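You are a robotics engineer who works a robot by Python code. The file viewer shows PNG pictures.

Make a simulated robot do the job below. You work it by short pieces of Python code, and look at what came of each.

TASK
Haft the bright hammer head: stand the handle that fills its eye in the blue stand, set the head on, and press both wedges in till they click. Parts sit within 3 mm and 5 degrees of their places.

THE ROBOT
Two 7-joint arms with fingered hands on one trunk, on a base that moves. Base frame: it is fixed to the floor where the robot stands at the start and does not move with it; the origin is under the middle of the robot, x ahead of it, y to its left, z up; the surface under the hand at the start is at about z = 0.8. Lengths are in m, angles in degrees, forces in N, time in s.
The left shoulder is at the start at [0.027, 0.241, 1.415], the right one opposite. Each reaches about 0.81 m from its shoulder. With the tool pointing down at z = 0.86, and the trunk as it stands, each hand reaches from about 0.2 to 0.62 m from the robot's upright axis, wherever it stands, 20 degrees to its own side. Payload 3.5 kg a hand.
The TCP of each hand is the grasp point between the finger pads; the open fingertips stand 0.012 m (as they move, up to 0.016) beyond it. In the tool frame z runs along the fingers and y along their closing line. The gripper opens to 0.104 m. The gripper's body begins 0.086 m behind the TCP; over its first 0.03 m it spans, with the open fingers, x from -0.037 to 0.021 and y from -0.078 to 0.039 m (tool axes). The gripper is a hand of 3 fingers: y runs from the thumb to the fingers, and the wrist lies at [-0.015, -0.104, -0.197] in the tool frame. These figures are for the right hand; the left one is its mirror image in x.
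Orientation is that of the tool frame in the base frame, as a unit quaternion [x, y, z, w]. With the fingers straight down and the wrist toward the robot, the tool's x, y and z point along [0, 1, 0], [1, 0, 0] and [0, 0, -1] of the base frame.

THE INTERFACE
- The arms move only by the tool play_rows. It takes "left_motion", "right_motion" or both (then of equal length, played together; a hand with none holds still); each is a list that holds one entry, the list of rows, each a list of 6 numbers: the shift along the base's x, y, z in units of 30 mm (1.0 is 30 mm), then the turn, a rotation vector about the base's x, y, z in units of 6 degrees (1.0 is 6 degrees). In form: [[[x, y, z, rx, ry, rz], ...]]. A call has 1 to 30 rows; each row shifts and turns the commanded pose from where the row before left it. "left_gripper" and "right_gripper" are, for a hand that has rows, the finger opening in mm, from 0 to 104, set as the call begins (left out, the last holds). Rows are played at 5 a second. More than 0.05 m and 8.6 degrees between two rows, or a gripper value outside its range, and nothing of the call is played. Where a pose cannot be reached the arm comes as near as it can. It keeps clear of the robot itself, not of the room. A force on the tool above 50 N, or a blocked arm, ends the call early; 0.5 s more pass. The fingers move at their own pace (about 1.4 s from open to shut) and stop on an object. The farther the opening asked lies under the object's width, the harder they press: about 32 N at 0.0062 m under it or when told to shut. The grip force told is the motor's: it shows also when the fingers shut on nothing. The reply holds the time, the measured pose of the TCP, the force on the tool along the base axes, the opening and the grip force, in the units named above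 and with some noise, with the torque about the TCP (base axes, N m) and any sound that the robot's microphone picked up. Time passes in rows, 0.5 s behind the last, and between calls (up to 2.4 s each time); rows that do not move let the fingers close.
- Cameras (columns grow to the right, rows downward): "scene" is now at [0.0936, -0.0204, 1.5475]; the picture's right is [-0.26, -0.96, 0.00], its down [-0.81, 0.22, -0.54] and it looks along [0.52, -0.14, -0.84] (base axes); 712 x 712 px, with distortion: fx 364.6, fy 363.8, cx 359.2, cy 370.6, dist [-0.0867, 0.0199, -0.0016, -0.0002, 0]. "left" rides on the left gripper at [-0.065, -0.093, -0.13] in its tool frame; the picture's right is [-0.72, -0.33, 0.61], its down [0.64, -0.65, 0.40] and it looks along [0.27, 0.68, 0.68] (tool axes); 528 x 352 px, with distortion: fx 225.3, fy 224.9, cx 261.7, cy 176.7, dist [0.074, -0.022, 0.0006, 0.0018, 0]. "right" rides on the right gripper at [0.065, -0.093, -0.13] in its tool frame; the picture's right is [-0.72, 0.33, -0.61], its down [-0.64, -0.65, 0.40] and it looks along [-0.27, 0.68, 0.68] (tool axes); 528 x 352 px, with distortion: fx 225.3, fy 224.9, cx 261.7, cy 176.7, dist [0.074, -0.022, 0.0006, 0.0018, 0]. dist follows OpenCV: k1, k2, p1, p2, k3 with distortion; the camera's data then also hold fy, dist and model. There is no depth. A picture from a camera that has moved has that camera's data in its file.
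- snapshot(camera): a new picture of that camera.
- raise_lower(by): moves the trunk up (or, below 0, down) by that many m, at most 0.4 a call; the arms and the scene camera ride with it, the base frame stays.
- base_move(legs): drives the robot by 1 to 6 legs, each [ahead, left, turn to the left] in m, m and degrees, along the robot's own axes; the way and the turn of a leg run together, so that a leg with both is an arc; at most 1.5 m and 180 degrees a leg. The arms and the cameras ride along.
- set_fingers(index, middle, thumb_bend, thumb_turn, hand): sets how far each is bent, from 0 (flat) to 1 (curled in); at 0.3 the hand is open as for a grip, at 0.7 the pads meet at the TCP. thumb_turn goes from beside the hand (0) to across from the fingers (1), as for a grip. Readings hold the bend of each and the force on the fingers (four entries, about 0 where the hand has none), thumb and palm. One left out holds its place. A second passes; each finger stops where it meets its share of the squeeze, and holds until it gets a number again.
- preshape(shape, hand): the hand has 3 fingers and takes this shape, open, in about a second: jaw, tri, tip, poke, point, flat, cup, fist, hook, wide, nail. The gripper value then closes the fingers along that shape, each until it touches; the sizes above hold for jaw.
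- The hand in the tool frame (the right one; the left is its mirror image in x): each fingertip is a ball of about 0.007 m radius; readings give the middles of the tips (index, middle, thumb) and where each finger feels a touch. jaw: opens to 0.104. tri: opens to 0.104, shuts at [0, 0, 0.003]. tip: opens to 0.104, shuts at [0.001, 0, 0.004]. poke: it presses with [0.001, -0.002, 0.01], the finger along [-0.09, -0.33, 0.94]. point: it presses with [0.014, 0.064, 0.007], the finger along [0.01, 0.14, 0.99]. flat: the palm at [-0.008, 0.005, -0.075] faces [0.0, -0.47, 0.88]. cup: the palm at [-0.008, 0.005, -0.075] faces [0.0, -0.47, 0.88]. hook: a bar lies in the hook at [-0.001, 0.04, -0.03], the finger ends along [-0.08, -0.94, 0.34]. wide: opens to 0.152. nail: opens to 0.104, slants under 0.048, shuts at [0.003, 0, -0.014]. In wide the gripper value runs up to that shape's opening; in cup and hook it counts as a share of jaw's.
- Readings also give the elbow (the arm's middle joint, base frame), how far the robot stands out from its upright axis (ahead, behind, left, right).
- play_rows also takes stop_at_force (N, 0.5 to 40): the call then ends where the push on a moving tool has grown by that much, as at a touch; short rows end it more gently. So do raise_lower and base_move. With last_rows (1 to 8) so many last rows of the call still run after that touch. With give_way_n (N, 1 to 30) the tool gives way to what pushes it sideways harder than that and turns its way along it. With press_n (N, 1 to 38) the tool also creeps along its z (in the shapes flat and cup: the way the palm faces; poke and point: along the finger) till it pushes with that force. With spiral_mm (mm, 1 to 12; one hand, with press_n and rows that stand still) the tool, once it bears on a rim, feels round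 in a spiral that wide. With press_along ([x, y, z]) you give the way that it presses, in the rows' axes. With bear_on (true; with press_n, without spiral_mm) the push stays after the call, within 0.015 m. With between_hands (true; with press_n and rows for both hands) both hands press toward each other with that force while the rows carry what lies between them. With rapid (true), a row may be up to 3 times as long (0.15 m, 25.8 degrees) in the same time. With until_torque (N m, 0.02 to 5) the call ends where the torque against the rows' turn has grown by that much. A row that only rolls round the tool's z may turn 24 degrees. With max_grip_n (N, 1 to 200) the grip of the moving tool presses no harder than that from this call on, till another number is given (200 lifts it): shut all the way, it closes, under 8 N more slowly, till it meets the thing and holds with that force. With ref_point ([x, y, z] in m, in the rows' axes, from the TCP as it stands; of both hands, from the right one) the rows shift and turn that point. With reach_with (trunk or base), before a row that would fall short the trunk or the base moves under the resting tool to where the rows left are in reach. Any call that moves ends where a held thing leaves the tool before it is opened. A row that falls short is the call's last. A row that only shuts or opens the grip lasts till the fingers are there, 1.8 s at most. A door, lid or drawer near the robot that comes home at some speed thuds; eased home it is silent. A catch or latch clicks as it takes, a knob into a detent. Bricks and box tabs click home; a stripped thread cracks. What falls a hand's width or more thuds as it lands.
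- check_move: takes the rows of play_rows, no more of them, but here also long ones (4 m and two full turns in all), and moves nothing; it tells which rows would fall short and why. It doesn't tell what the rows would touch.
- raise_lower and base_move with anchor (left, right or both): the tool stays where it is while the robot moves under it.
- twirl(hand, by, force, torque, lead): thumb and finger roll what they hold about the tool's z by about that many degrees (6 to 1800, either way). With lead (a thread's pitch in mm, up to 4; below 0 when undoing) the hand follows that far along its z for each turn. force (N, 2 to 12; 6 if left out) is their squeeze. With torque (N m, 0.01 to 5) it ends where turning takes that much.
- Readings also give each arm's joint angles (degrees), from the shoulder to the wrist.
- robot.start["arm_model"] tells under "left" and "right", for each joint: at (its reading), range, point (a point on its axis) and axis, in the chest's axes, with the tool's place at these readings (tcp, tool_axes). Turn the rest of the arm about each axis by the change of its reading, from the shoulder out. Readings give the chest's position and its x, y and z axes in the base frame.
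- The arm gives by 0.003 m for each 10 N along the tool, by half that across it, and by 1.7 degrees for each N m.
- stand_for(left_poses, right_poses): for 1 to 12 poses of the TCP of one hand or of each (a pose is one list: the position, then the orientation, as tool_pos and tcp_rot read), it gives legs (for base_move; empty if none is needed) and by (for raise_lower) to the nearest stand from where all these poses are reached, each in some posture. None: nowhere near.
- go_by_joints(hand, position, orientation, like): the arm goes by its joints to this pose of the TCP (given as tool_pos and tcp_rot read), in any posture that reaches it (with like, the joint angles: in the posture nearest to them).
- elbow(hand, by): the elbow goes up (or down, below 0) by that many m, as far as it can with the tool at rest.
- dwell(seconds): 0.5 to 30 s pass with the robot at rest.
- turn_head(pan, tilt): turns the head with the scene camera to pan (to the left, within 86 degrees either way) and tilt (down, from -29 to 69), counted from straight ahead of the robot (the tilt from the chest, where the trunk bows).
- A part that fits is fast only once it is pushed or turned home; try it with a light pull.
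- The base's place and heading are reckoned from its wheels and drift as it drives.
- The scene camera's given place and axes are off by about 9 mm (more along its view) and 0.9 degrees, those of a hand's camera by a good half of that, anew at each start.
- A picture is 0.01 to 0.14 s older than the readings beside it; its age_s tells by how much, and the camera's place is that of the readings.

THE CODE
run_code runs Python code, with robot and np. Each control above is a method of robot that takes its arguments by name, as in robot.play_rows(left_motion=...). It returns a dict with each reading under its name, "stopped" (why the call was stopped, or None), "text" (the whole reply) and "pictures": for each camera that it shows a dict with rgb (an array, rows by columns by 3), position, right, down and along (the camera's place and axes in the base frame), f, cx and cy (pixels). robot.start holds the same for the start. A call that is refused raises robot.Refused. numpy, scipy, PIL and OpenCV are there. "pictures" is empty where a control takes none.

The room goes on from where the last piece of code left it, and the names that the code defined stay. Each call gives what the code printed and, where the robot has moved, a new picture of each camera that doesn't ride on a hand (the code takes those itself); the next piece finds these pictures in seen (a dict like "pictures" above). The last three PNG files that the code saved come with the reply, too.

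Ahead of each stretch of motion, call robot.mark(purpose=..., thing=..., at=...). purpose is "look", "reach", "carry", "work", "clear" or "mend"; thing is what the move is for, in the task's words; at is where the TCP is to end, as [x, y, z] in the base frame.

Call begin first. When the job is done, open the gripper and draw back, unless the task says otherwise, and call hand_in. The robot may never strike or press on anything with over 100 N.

Request:
begin()

```text
The code runs in /workdir/runs/start0.
time_s: 0.0
left_tool_pos: [0.3963, 0.0999, 1.1677]
left_tcp_rot: [0.707, 0.707, 0.0, 0.001]
left_contact_force: [0.0, -0.3, -0.3]
left_ft_torque: [0.0, 0.02, 0.03]
left_finger_gap: 0.1037
left_grasp_force: 0.1
left_shape: jaw
left_bend: [0.3, 0.3, 0.3, 0.97]
left_finger forces: [0.0, 0.0, 0.0, 0.1, 0.1, 0.0]
left_fingertips: [[-0.0061, 0.0587, 0.0033], [0.0112, 0.0594, 0.0039], [0.0004, -0.0593, 0.0025]]
left_joint angles: [20.0, -5.4, -25.4, 130.0, -13.7, -115.0, 17.1]
left_elbow: [0.1505, 0.201, 1.1397]
right_tool_pos: [0.4303, -0.1958, 1.0897]
right_tcp_rot: [0.707, 0.707, 0.0, 0.001]
right_contact_force: [1.3, 0.6, -0.3]
right_ft_torque: [0.01, 0.0, 0.02]
right_finger_gap: 0.1037
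right_grasp_force: 0.1
right_shape: jaw
right_bend: [0.3, 0.3, 0.3, 0.97]
right_finger forces: [0.0, 0.0, 0.0, 0.0, 0.0, 0.0]
right_fingertips: [[0.0064, 0.0581, 0.0026], [-0.011, 0.0589, 0.0043], [0.0003, -0.0587, 0.0017]]
right_joint angles: [11.0, 7.0, -10.9, 123.3, 1.2, -95.3, 13.0]
right_elbow: [0.107, -0.2717, 1.1251]
trunk travel left (down, up): [-0.509, 0.245]
robot x, y, heading: [0.0002, -0.0034, -0.2]
stands out: [0.506, 0.24, 0.298, 0.327]
chest position: [0.0074, 0.0005, 1.4155]
chest axes: [[0.9998, 0.0, -0.0203], [0.0, 1.0, 0.0], [0.0203, 0.0, 0.9998]]
head pan, tilt: [-15.4, 57.0]
at 0 s; pictures: scene
```

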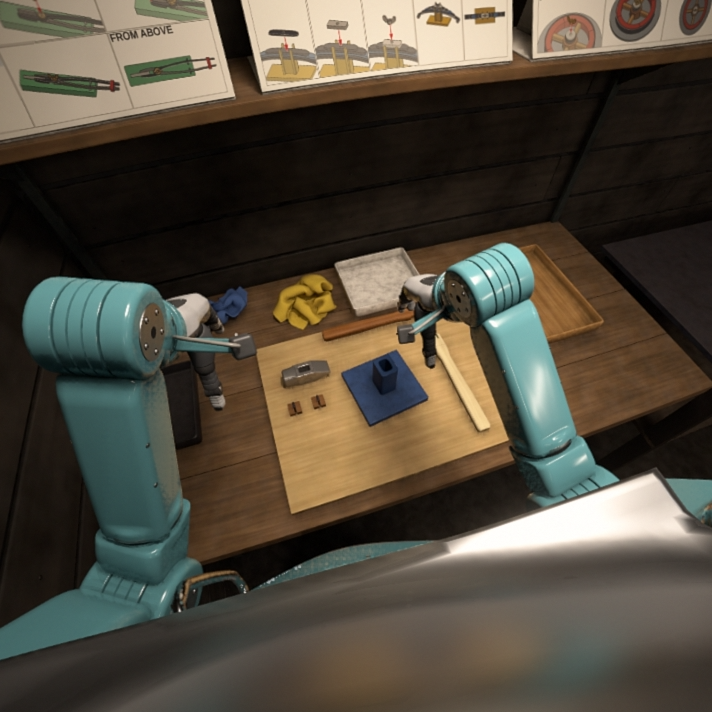

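```python
import numpy as np, cv2
from PIL import Image
print(robot.start.keys())
print({k:(v if k!='rgb' else v.shape) for k,v in robot.start['pictures']['scene'].items()})
print(robot.start['arm_model'])
def save(img,name,scale=1,box=None):
    im=Image.fromarray(np.asarray(img).astype(np.uint8))
    if box: im=im.crop(box)
    if scale!=1: im=im.resize((int(im.width*scale),int(im.height*scale)),Image.LANCZOS)
    im.save(name)
S0=robot.start['pictures']['scene']
save(S0['rgb'],'a.png',4,(250,260,510,470))
L0=robot.snapshot(camera='left'); R0=robot.snapshot(camera='right')
print(L0.keys())
print(L0['text'])
save(L0['pictures']['left']['rgb'],'l.png',2)
save(R0['pictures']['right']['rgb'],'r.png',2)
```

```text
dict_keys(['stopped', 'text', 'time_s', 'left_tool_pos', 'left_tcp_rot', 'left_contact_force', 'left_ft_torque', 'left_finger_gap', 'left_grasp_force', 'left_shape', 'left_bend', 'left_finger forces', 'left_fingertips', 'left_joint angles', 'left_elbow', 'right_tool_pos', 'right_tcp_rot', 'right_contact_force', 'right_ft_torque', 'right_finger_gap', 'right_grasp_force', 'right_shape', 'right_bend', 'right_finger forces', 'right_fingertips', 'right_joint angles', 'right_elbow', 'trunk travel left (down, up)', 'robot x, y, heading', 'stands out', 'chest position', 'chest axes', 'head pan, tilt', 'pictures', 'arm_model'])
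{'position': array([ 0.0936, -0.0204,  1.5475]), 'right': array([-0.2649, -0.9643,  0.    ]), 'down': array([-0.8089,  0.2222, -0.5444]), 'along': array([ 0.5249, -0.1442, -0.8388]), 'f': 364.6, 'cx': 359.2, 'cy': 370.6, 'fy': 363.8, 'dist': array([-0.0867,  0.0199, -0.0016, -0.0002,  0.    ]), 'model': 'radial', 'age_s': 0.041, 'rgb': (712, 712, 3)}
{'left': {'at': [20.0, -5.44, -25.44, 130.03, -13.74, -115.0, 17.1], 'range': [[-66.0, 170.0], [-23.0, 147.0], [-147.0, 147.0], [2.0, 144.0], [-164.0, 164.0], [-115.0, 115.0], [-172.0, 172.0]], 'point': [[0.02, 0.1735, 0.0], [0.02, 0.2405, 0.0], [0.0508, 0.2319, -0.0846], [0.1467, 0.1996, -0.2722], [0.207, 0.1659, -0.209], [0.2865, 0.1155, -0.0448], [0.3205, 0.1155, -0.088]], 'axis': [[0.0, -1.0, 0.0], [0.9397, 0.0, 0.3421], [-0.3405, 0.0948, 0.9354], [-0.433, -0.8989, -0.0665], [-0.42, 0.2665, -0.8675], [-0.2311, -0.9558, -0.1817], [-0.6178, -0.0001, 0.7863]], 'slides': [False, False, False, False, False, False, False], 'tcp': [0.3949, 0.1004, -0.2399], 'tool_axes': [[-0.0001, 1.0, 0.0], [0.9998, 0.0001, 0.0202], [0.0202, 0.0, -0.9998]]}, 'right': {'at': [11.04, 7.04, -10.9, 123.28, 1.22, -95.34, 12.99], 'range': [[-66.0, 170.0], [-23.0, 147.0], [-147.0, 147.0], [2.0, 144.0], [-164.0, 164.0], [-115.0, 115.0], [-172.0, 172.0]], 'point': [[0.02, -0.1735, 0.0], [0.02, -0.2405, 0.0], [0.0372, -0.2516, -0.0881], [0.1051, -0.2721, -0.289], [0.1878, -0.2521, -0.2499], [0.3213, -0.2097, -0.1226], [0.3553, -0.2097, -0.1658]], 'axis': [[0.0, -1.0, 0.0], [-0.9815, 0.0, -0.1914], [0.19, -0.1225, -0.9741], [0.1625, -0.9746, 0.1543], [0.7053, 0.2241, 0.6726], [0.1772, -0.9743, 0.1388], [0.6178, 0.0004, -0.7863]], 'slides': [False, False, False, False, False, False, False], 'tcp': [0.4297, -0.1945, -0.3177], 'tool_axes': [[-0.0005, 1.0, 0.0001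], [0.9998, 0.0004, 0.0202], [0.0202, 0.0001, -0.9998]]}}
dict_keys(['stopped', 'text', 'taken', 'pictures'])
taken
at 0 s; pictures: a.png, l.png, r.png
```

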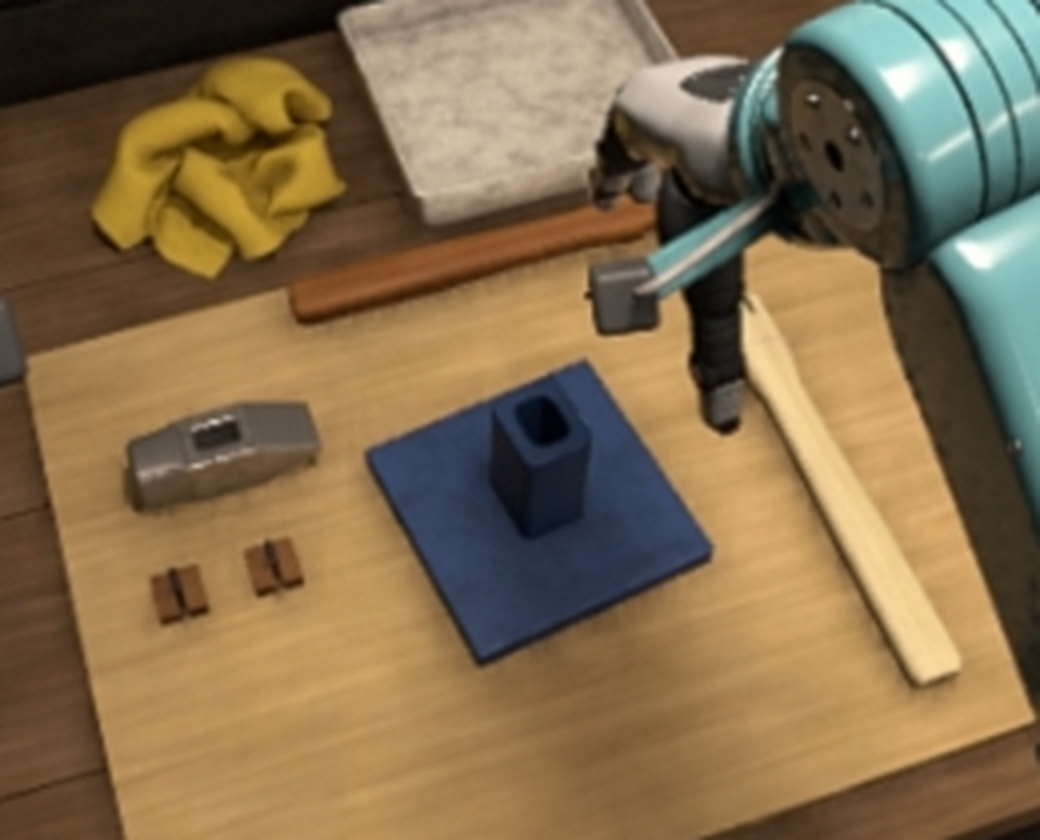

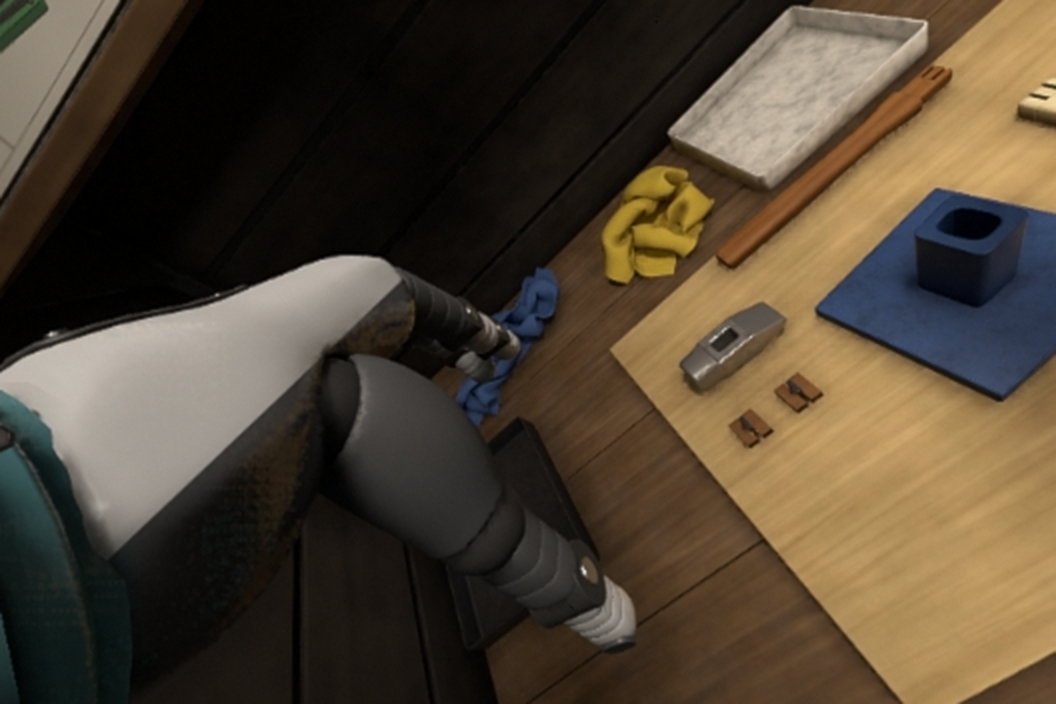

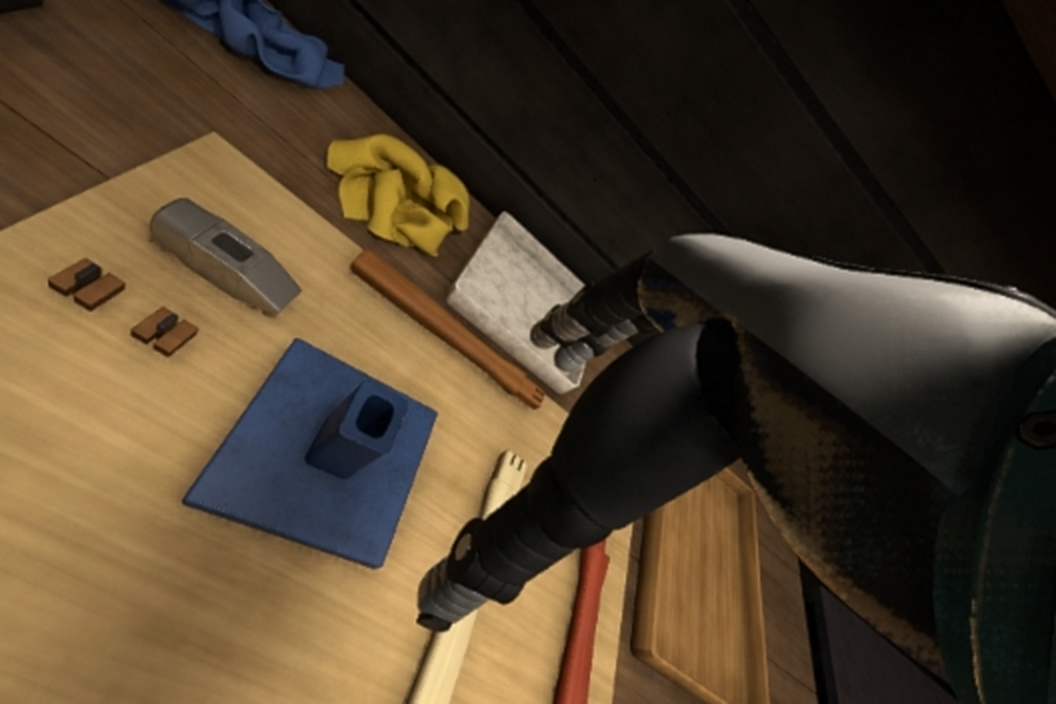

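```python
save(S0['rgb'],'a.png',2,(0,0,712,170))
Lp=L0['pictures']['left']; Rp=R0['pictures']['right']
for p in (Lp,Rp): print({k:(v if k!='rgb' else v.shape) for k,v in p.items()})
save(Lp['rgb'],'l.png',5,(320,10,528,240))
save(Rp['rgb'],'r.png',4,(10,80,320,352))
```

```text
{'position': array([0.3033, 0.0366, 1.2986]), 'right': array([-0.3262, -0.7193, -0.6133]), 'down': array([-0.653 ,  0.6406, -0.4039]), 'along': array([ 0.6835,  0.2687, -0.6787]), 'f': 225.3, 'cx': 261.7, 'cy': 176.7, 'fy': 224.9, 'dist': array([ 0.074 , -0.022 ,  0.0006,  0.0018,  0.    ]), 'model': 'radial', 'age_s': 0.019, 'rgb': (352, 528, 3)}
{'position': array([ 0.3372, -0.1303,  1.2173]), 'right': array([ 0.3274, -0.7201,  0.6117]), 'down': array([-0.6521, -0.6408, -0.4052]), 'along': array([ 0.6838, -0.2662, -0.6793]), 'f': 225.3, 'cx': 261.7, 'cy': 176.7, 'fy': 224.9, 'dist': array([ 0.074 , -0.022 ,  0.0006,  0.0018,  0.    ]), 'model': 'radial', 'age_s': 0.016, 'rgb': (352, 528, 3)}
at 0 s; pictures: a.png, l.png, r.png
```

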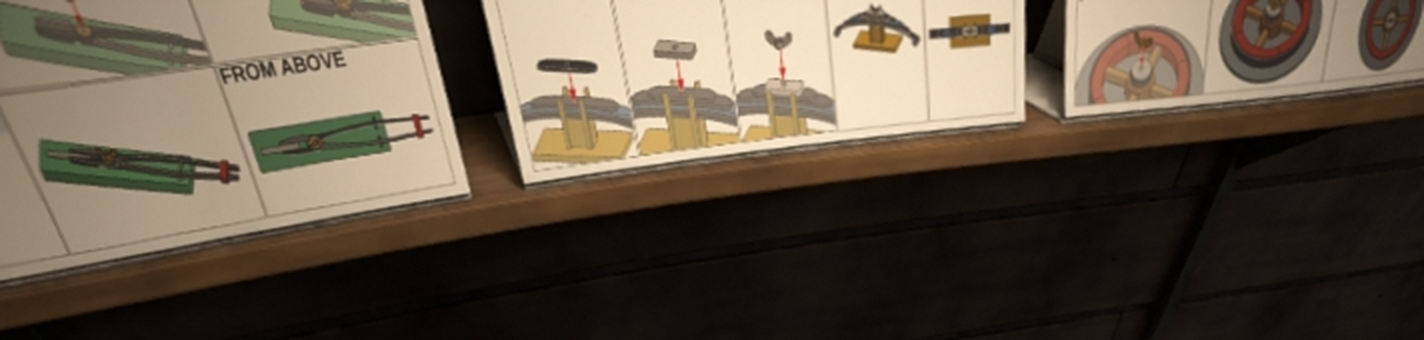

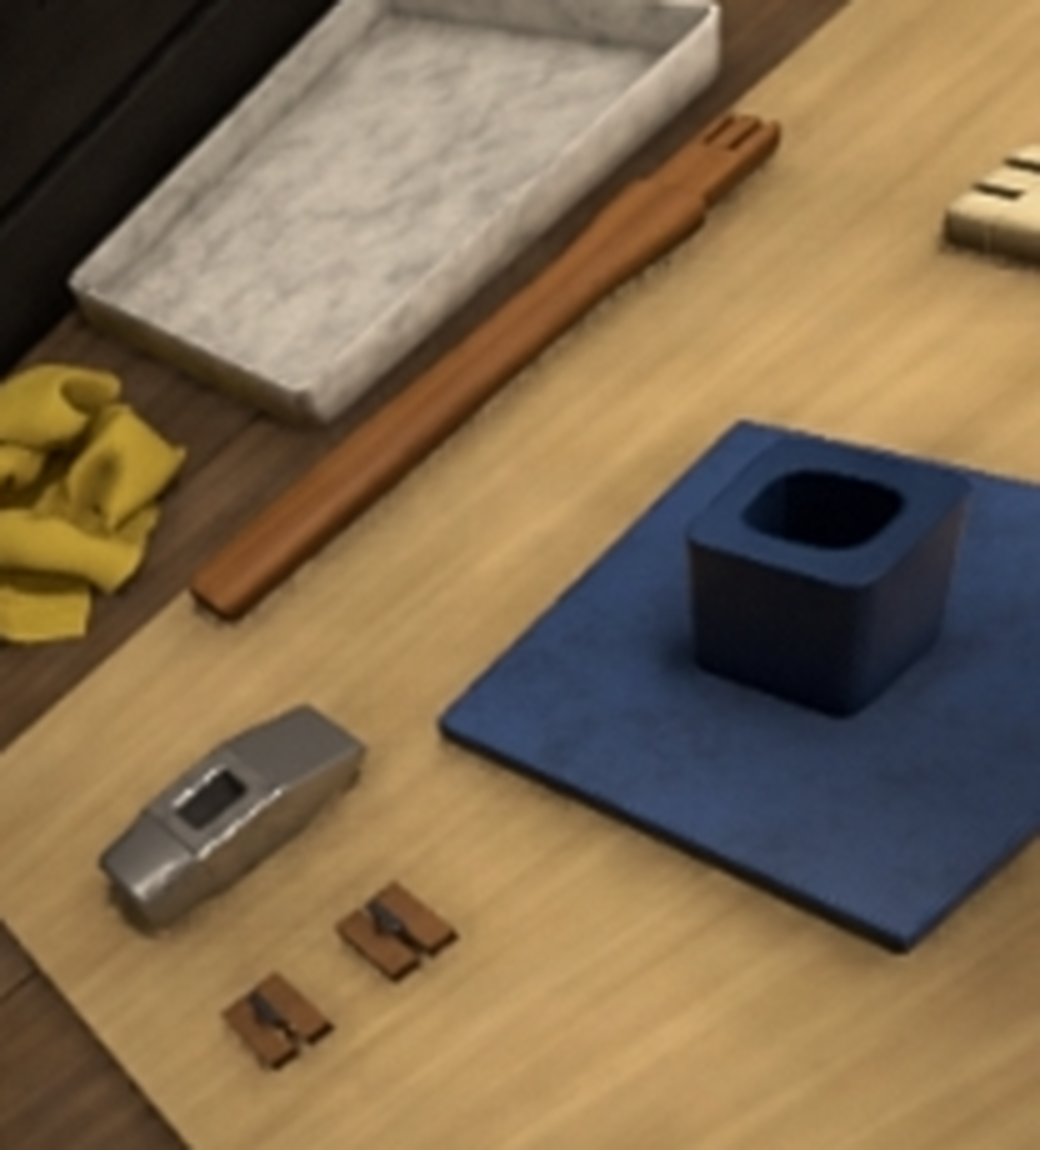

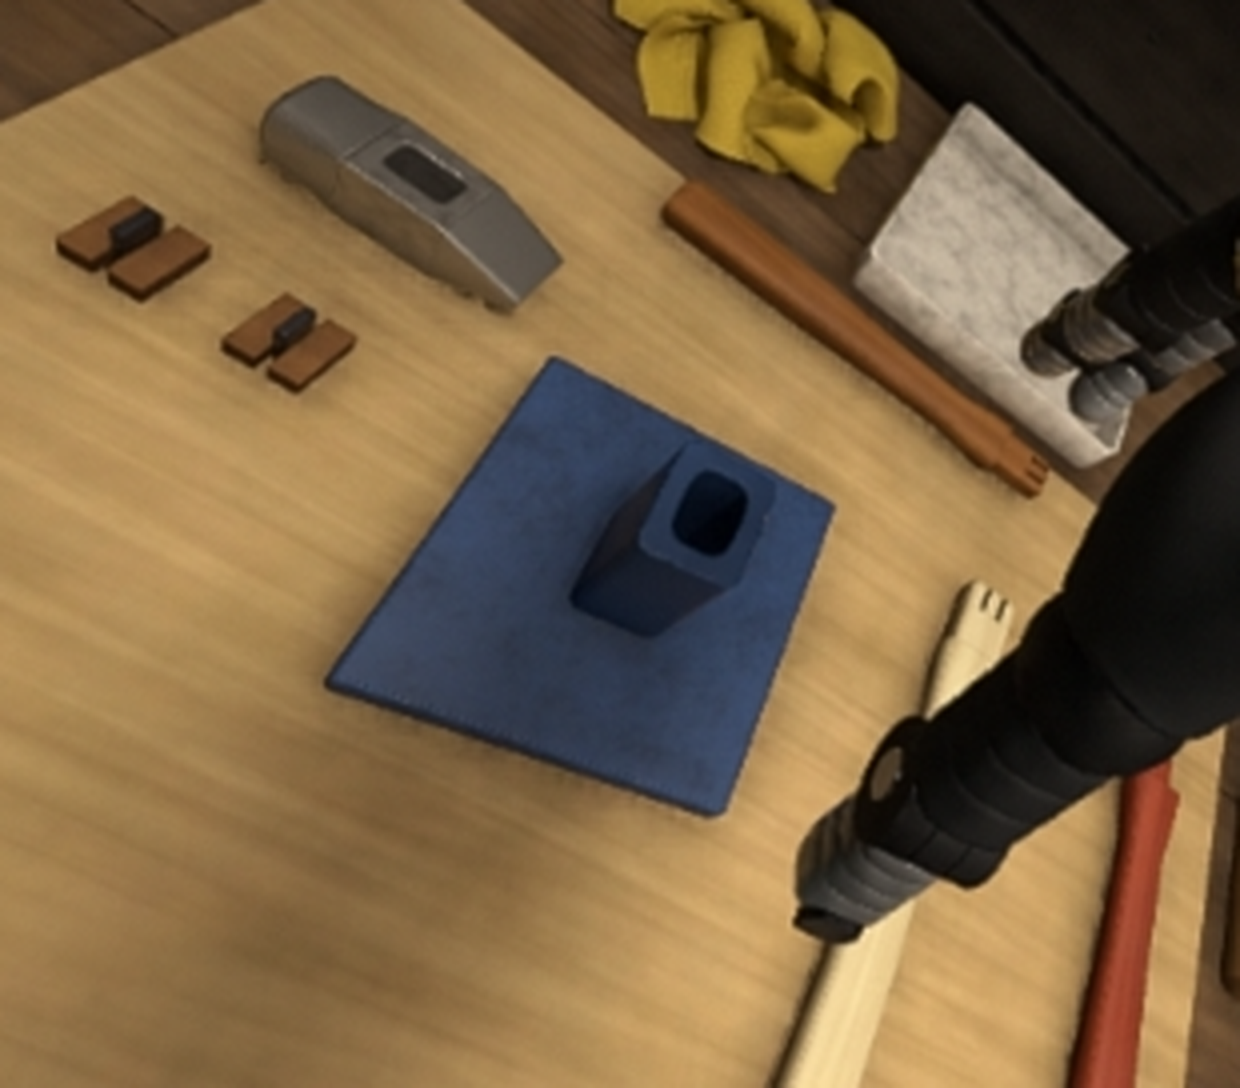

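```python
from scipy.spatial.transform import Rotation as Rot
from scipy.optimize import least_squares
def Kof(p): return np.array([[p['f'],0,p['cx']],[0,p['fy'],p['cy']],[0,0,1.]])
def Rof(p):
    M=np.array([p['right'],p['down'],p['along']],float)  # base->cam
    U,_,Vt=np.linalg.svd(M); return U@Vt
def proj(p,X):
    X=np.atleast_2d(np.asarray(X,float))
    c=(X-p['position'])@Rof(p).T
    x=c[:,0]/c[:,2]; y=c[:,1]/c[:,2]
    k1,k2,p1,p2,k3=p['dist']; r2=x*x+y*y
    d=1+k1*r2+k2*r2*r2+k3*r2**3
    xd=x*d+2*p1*x*y+p2*(r2+2*x*x); yd=y*d+p1*(r2+2*y*y)+2*p2*x*y
    return np.stack([p['f']*xd+p['cx'],p['fy']*yd+p['cy']],1)
def ray(p,uv):
    uv=np.atleast_2d(np.asarray(uv,float))
    n=cv2.undistortPointsIter(uv.reshape(-1,1,2),Kof(p),np.asarray(p['dist'],float),None,None,(3,100,1e-10)).reshape(-1,2)
    d=np.c_[n,np.ones(len(n))]@Rof(p)
    return d/np.linalg.norm(d,axis=1,keepdims=True)
def onz(p,uv,z):
    d=ray(p,uv); t=(z-p['position'][2])/d[:,2]
    return p['position']+d*t[:,None]
def tri(obs):
    A=np.zeros((3,3)); b=np.zeros(3)
    for p,uv in obs:
        d=ray(p,uv)[0]; M=np.eye(3)-np.outer(d,d); A+=M; b+=M@p['position']
    X=np.linalg.solve(A,b)
    return X,[np.round(proj(p,X)[0]-uv,1) for p,uv in obs]
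def avg(cam,n=8):
    ps=[robot.snapshot(camera=cam)['pictures'][cam] for i in range(n)]
    p=dict(ps[-1]); p['rgb']=np.mean([q['rgb'].astype(float) for q in ps],0)
    for k in ('position','right','down','along'): p[k]=np.mean([q[k] for q in ps],0)
    return p
def ortho(p,z,x0,x1,y0,y1,res=0.0005):
    xs=np.arange(x1,x0,-res); ys=np.arange(y1,y0,-res)
    Y,X=np.meshgrid(ys,xs)
    uv=proj(p,np.c_[X.ravel(),Y.ravel(),np.full(X.size,z)]).astype(np.float32)
    return cv2.remap(np.asarray(p['rgb'],np.float32),uv[:,0].reshape(X.shape),uv[:,1].reshape(X.shape),cv2.INTER_CUBIC).clip(0,255).astype(np.uint8)
def zoom(p,box,s,name=None,grid=10,gain=1.0,gamma=1.0,pts=None):
    x0,y0,x1,y1=box
    # output pixel (i,j) <-> source u=x0+(i+.5)/s-.5
    W=int((x1-x0)*s);H=int((y1-y0)*s)
    U,V=np.meshgrid(x0+np.arange(W)/s,y0+np.arange(H)/s)
    im=cv2.remap(np.asarray(p['rgb'],np.float32),U.astype(np.float32),V.astype(np.float32),cv2.INTER_CUBIC)
    im=(255*(np.clip(im*gain,0,255)/255)**gamma).astype(np.uint8).copy()
    if grid:
        for u in range(int(np.ceil(x0/grid))*grid,int(x1),grid):
            cv2.line(im,(int((u-x0)*s),0),(int((u-x0)*s),8),(0,255,0),1); cv2.putText(im,str(u),(int((u-x0)*s)+2,20),0,0.4,(0,255,0),1)
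            for v in range(int(np.ceil(y0/grid))*grid,int(y1),grid): cv2.circle(im,(int((u-x0)*s),int((v-y0)*s)),1,(0,255,0),-1)
        for v in range(int(np.ceil(y0/grid))*grid,int(y1),grid):
            cv2.line(im,(0,int((v-y0)*s)),(8,int((v-y0)*s)),(0,255,0),1); cv2.putText(im,str(v),(10,int((v-y0)*s)+4),0,0.4,(0,255,0),1)
    if pts is not None:
        for u,v in pts: cv2.circle(im,(int(round((u-x0)*s)),int(round((v-y0)*s))),2,(255,0,0),-1)
    if name: Image.fromarray(im).save(name)
    return im
S1=avg('scene');L1=avg('left');R1=avg('right')
print(S1['position'],L1['position'],R1['position'])
print(np.std(S1['rgb']-S0['rgb']))
for p,n in ((S1,'a.png'),(L1,'l.png'),(R1,'r.png')):
    save(ortho(p,0.8,0.25,0.75,-0.5,0.15,0.0005),n)
```

```text
[ 0.0936 -0.0204  1.5475] [0.3033 0.0366 1.2986] [ 0.3372 -0.1303  1.2173]
0.8108561226909077
at 0 s; pictures: a.png, l.png, r.png
```

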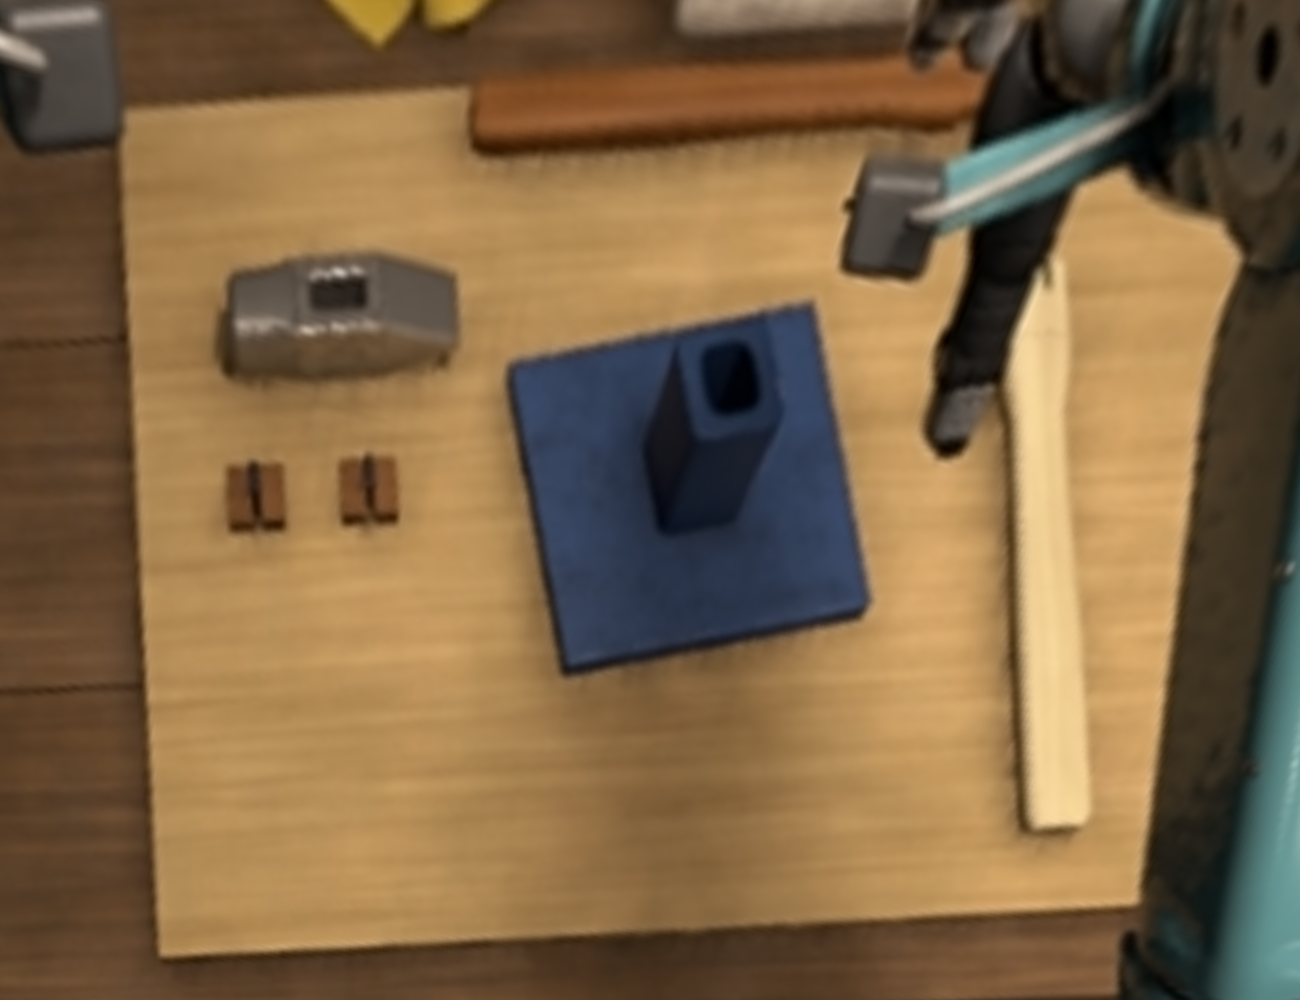

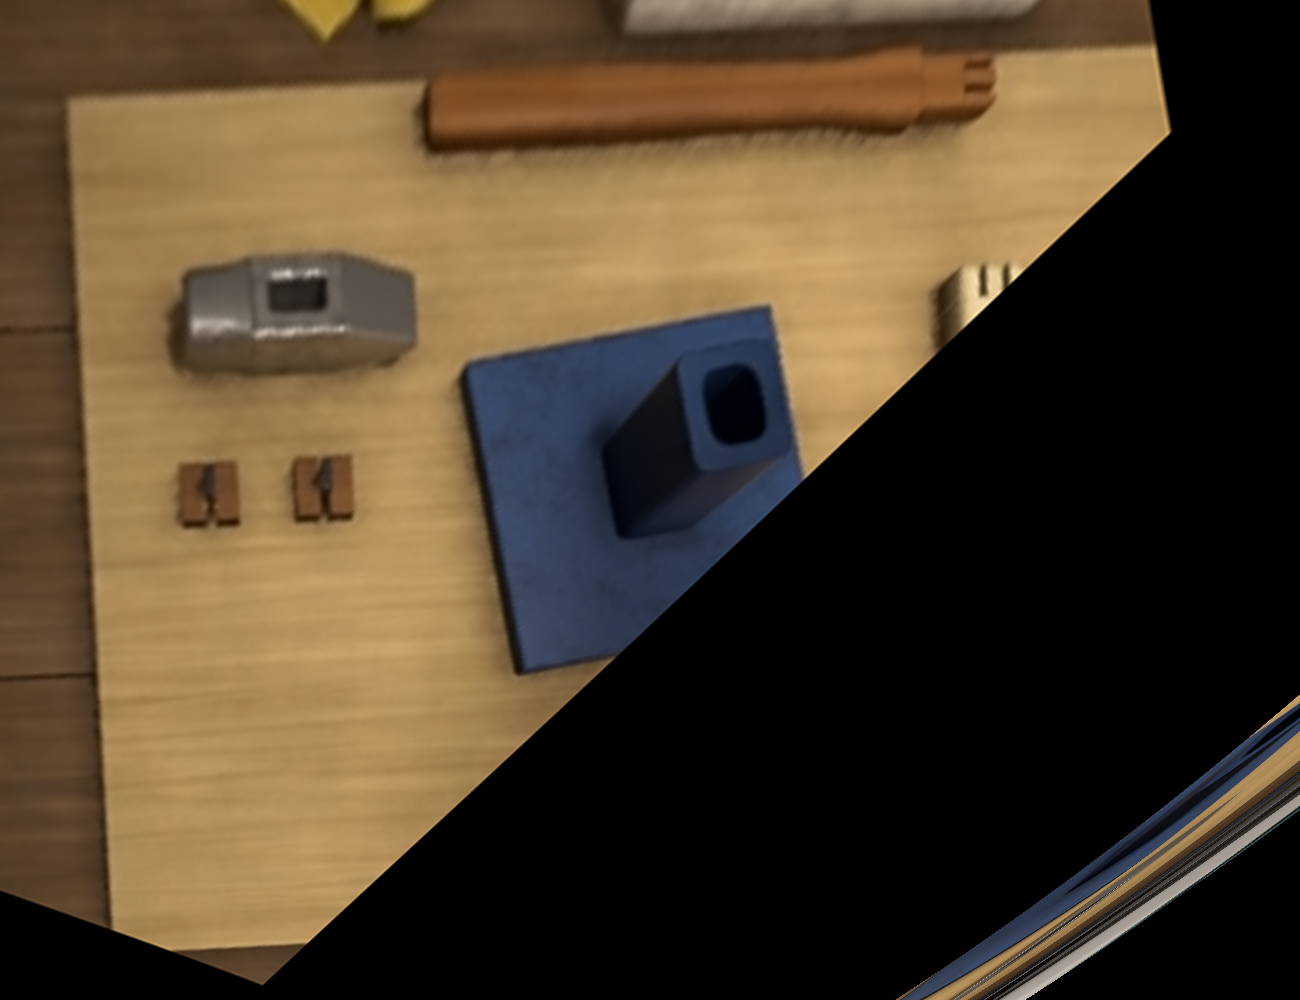

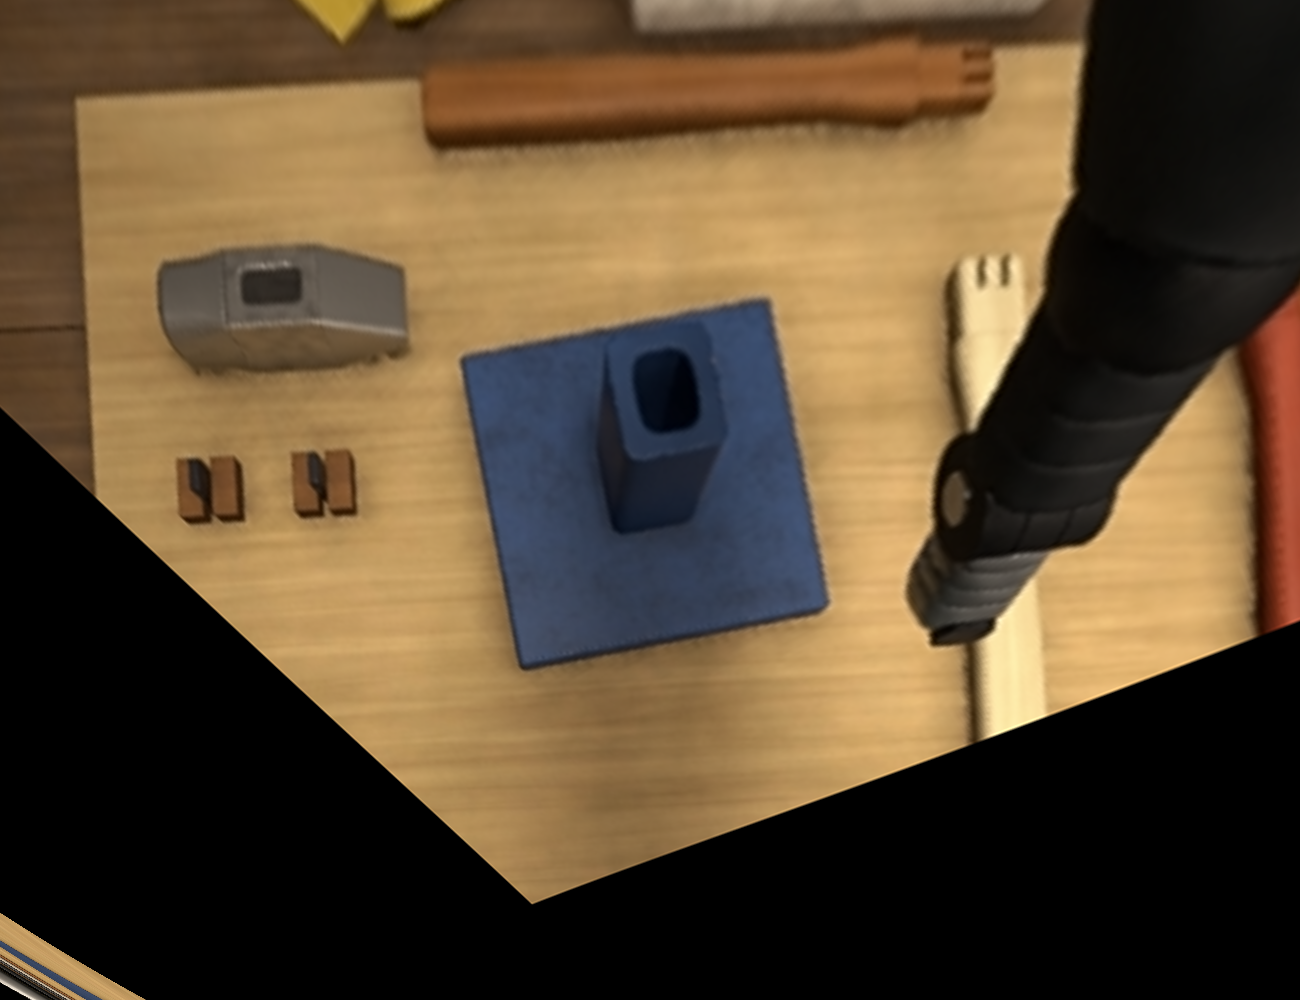

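```python
zoom(R1,(65,90,160,165),11,'a.png')
zoom(R1,(235,180,290,260),13,'r.png')
zoom(L1,(440,20,528,80),12,'l.png')
```

```text
at 0 s; pictures: a.png, r.png, l.png
```

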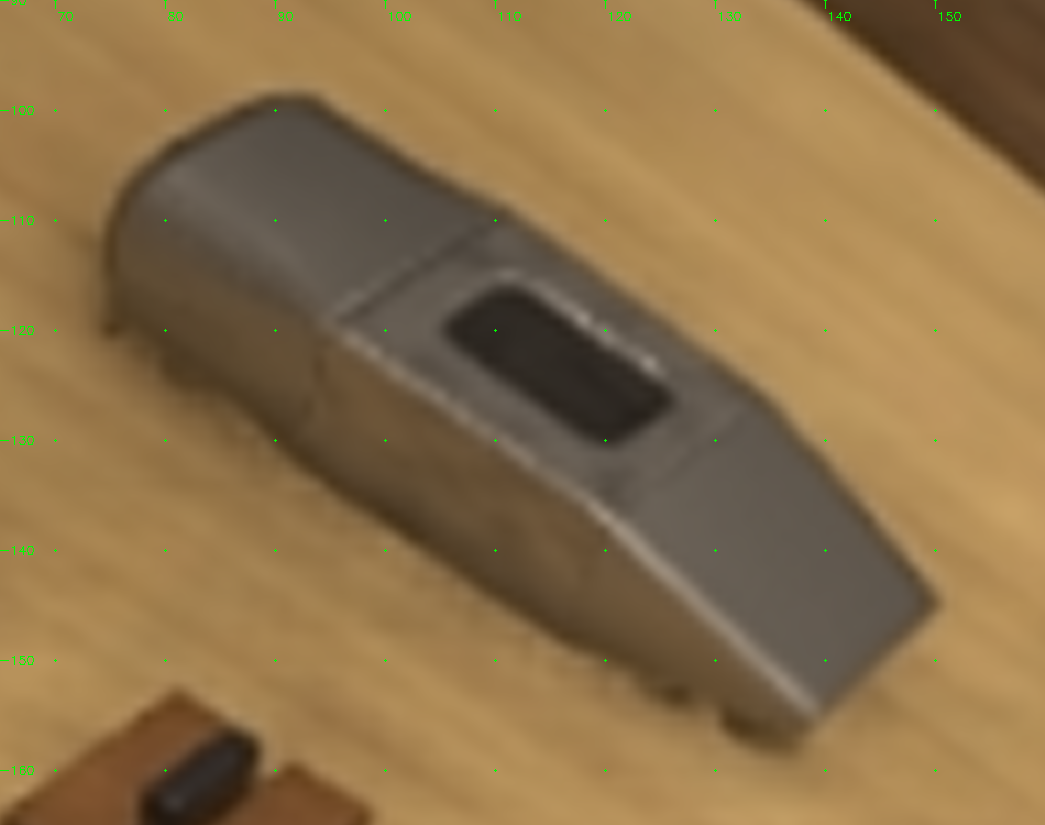

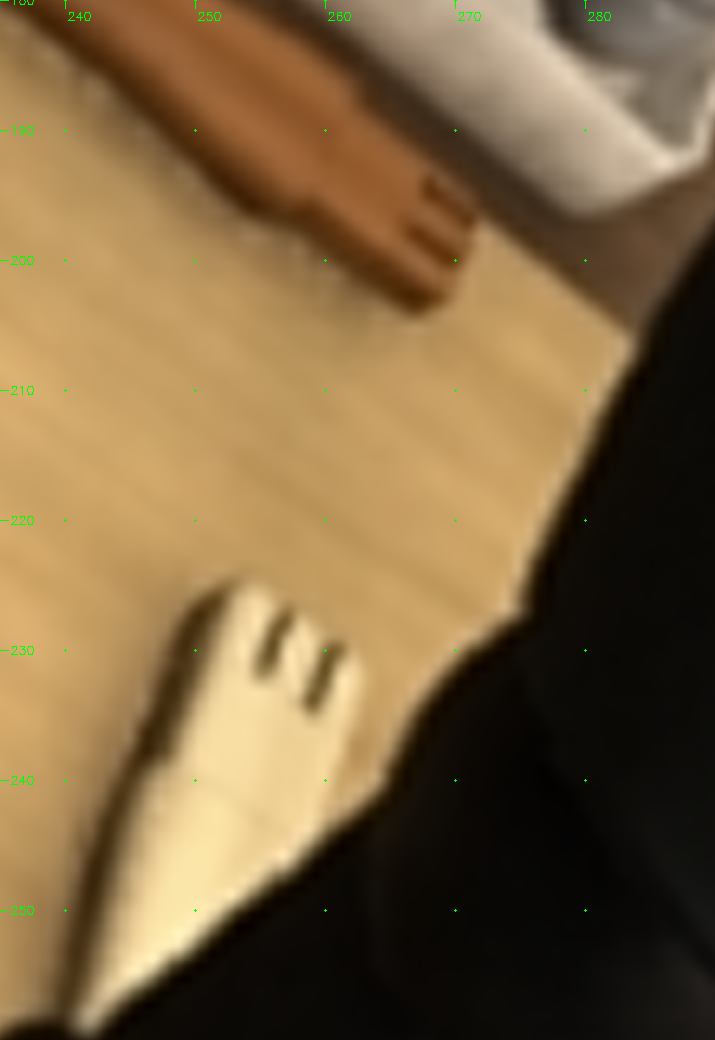

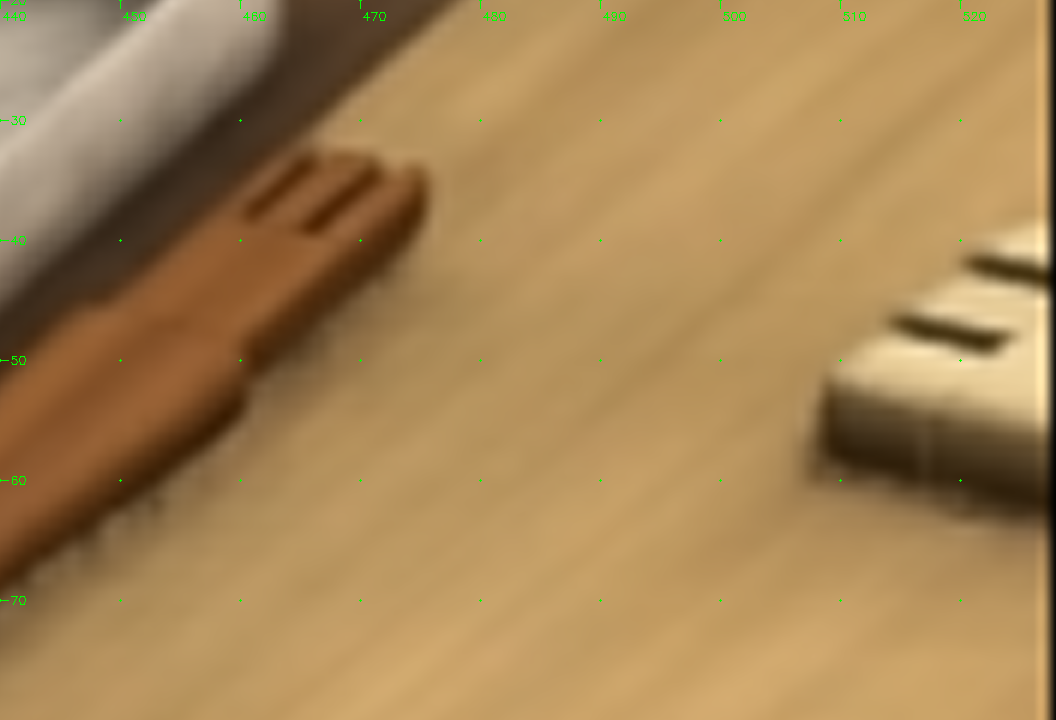

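```python
zoom(L1,(330,140,420,230),11,'l.png')
zoom(R1,(15,120,110,185),11,'r.png')
zoom(R1,(85,160,225,290),7,'a.png',gamma=0.7)
```

```text
at 0 s; pictures: l.png, r.png, a.png
```

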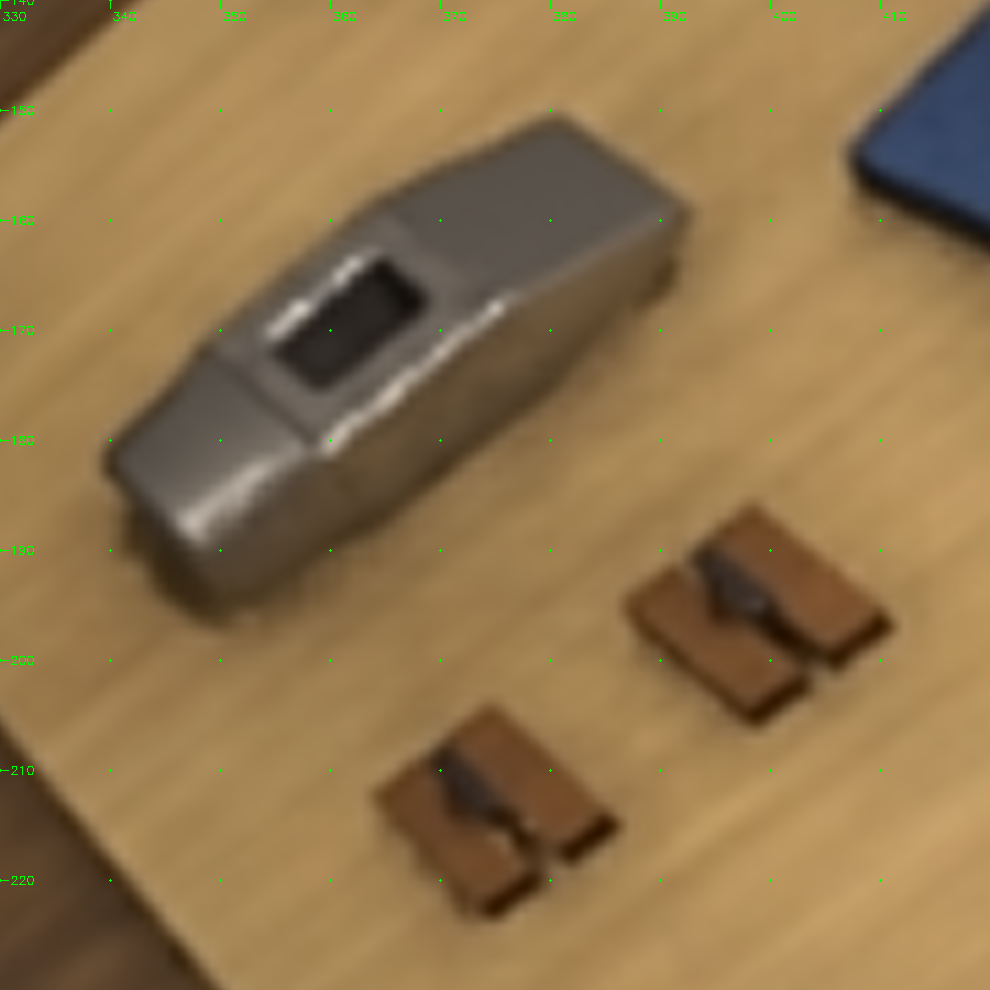

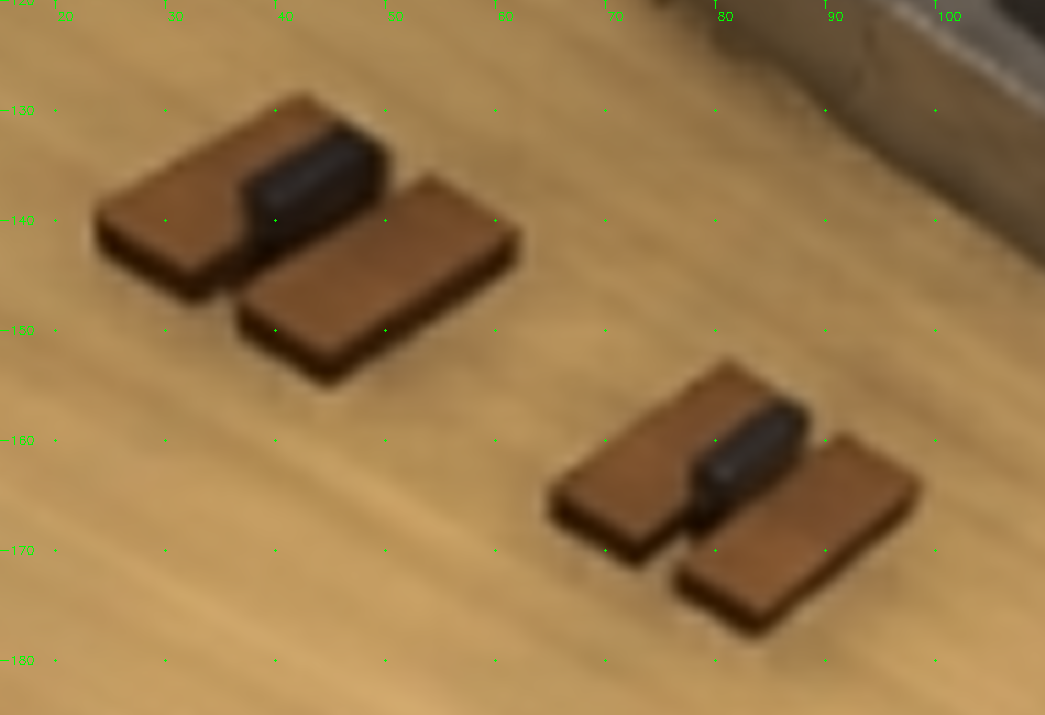

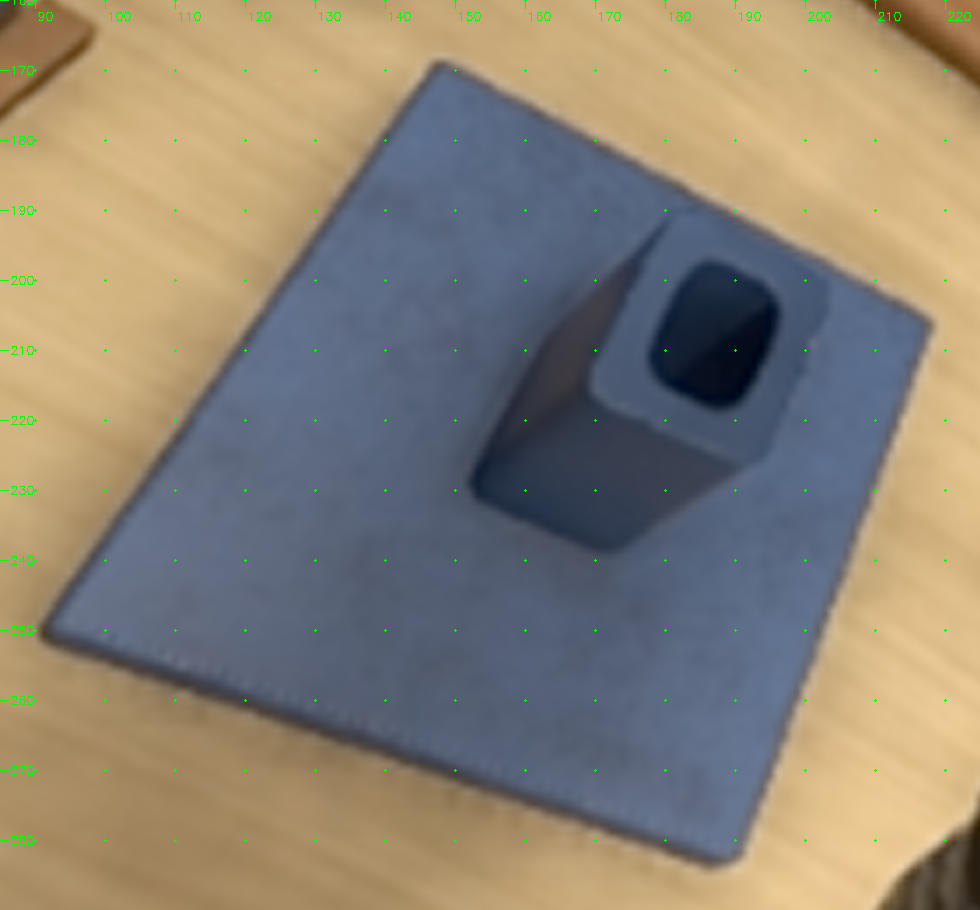

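```python
zoom(L1,(400,85,528,210),8,'l.png',gamma=0.7)
zoom(S1,(335,340,435,430),10,'a.png',gamma=0.7)
zoom(S1,(250,335,340,425),11,'r.png')
```

```text
at 0 s; pictures: l.png, a.png, r.png
```

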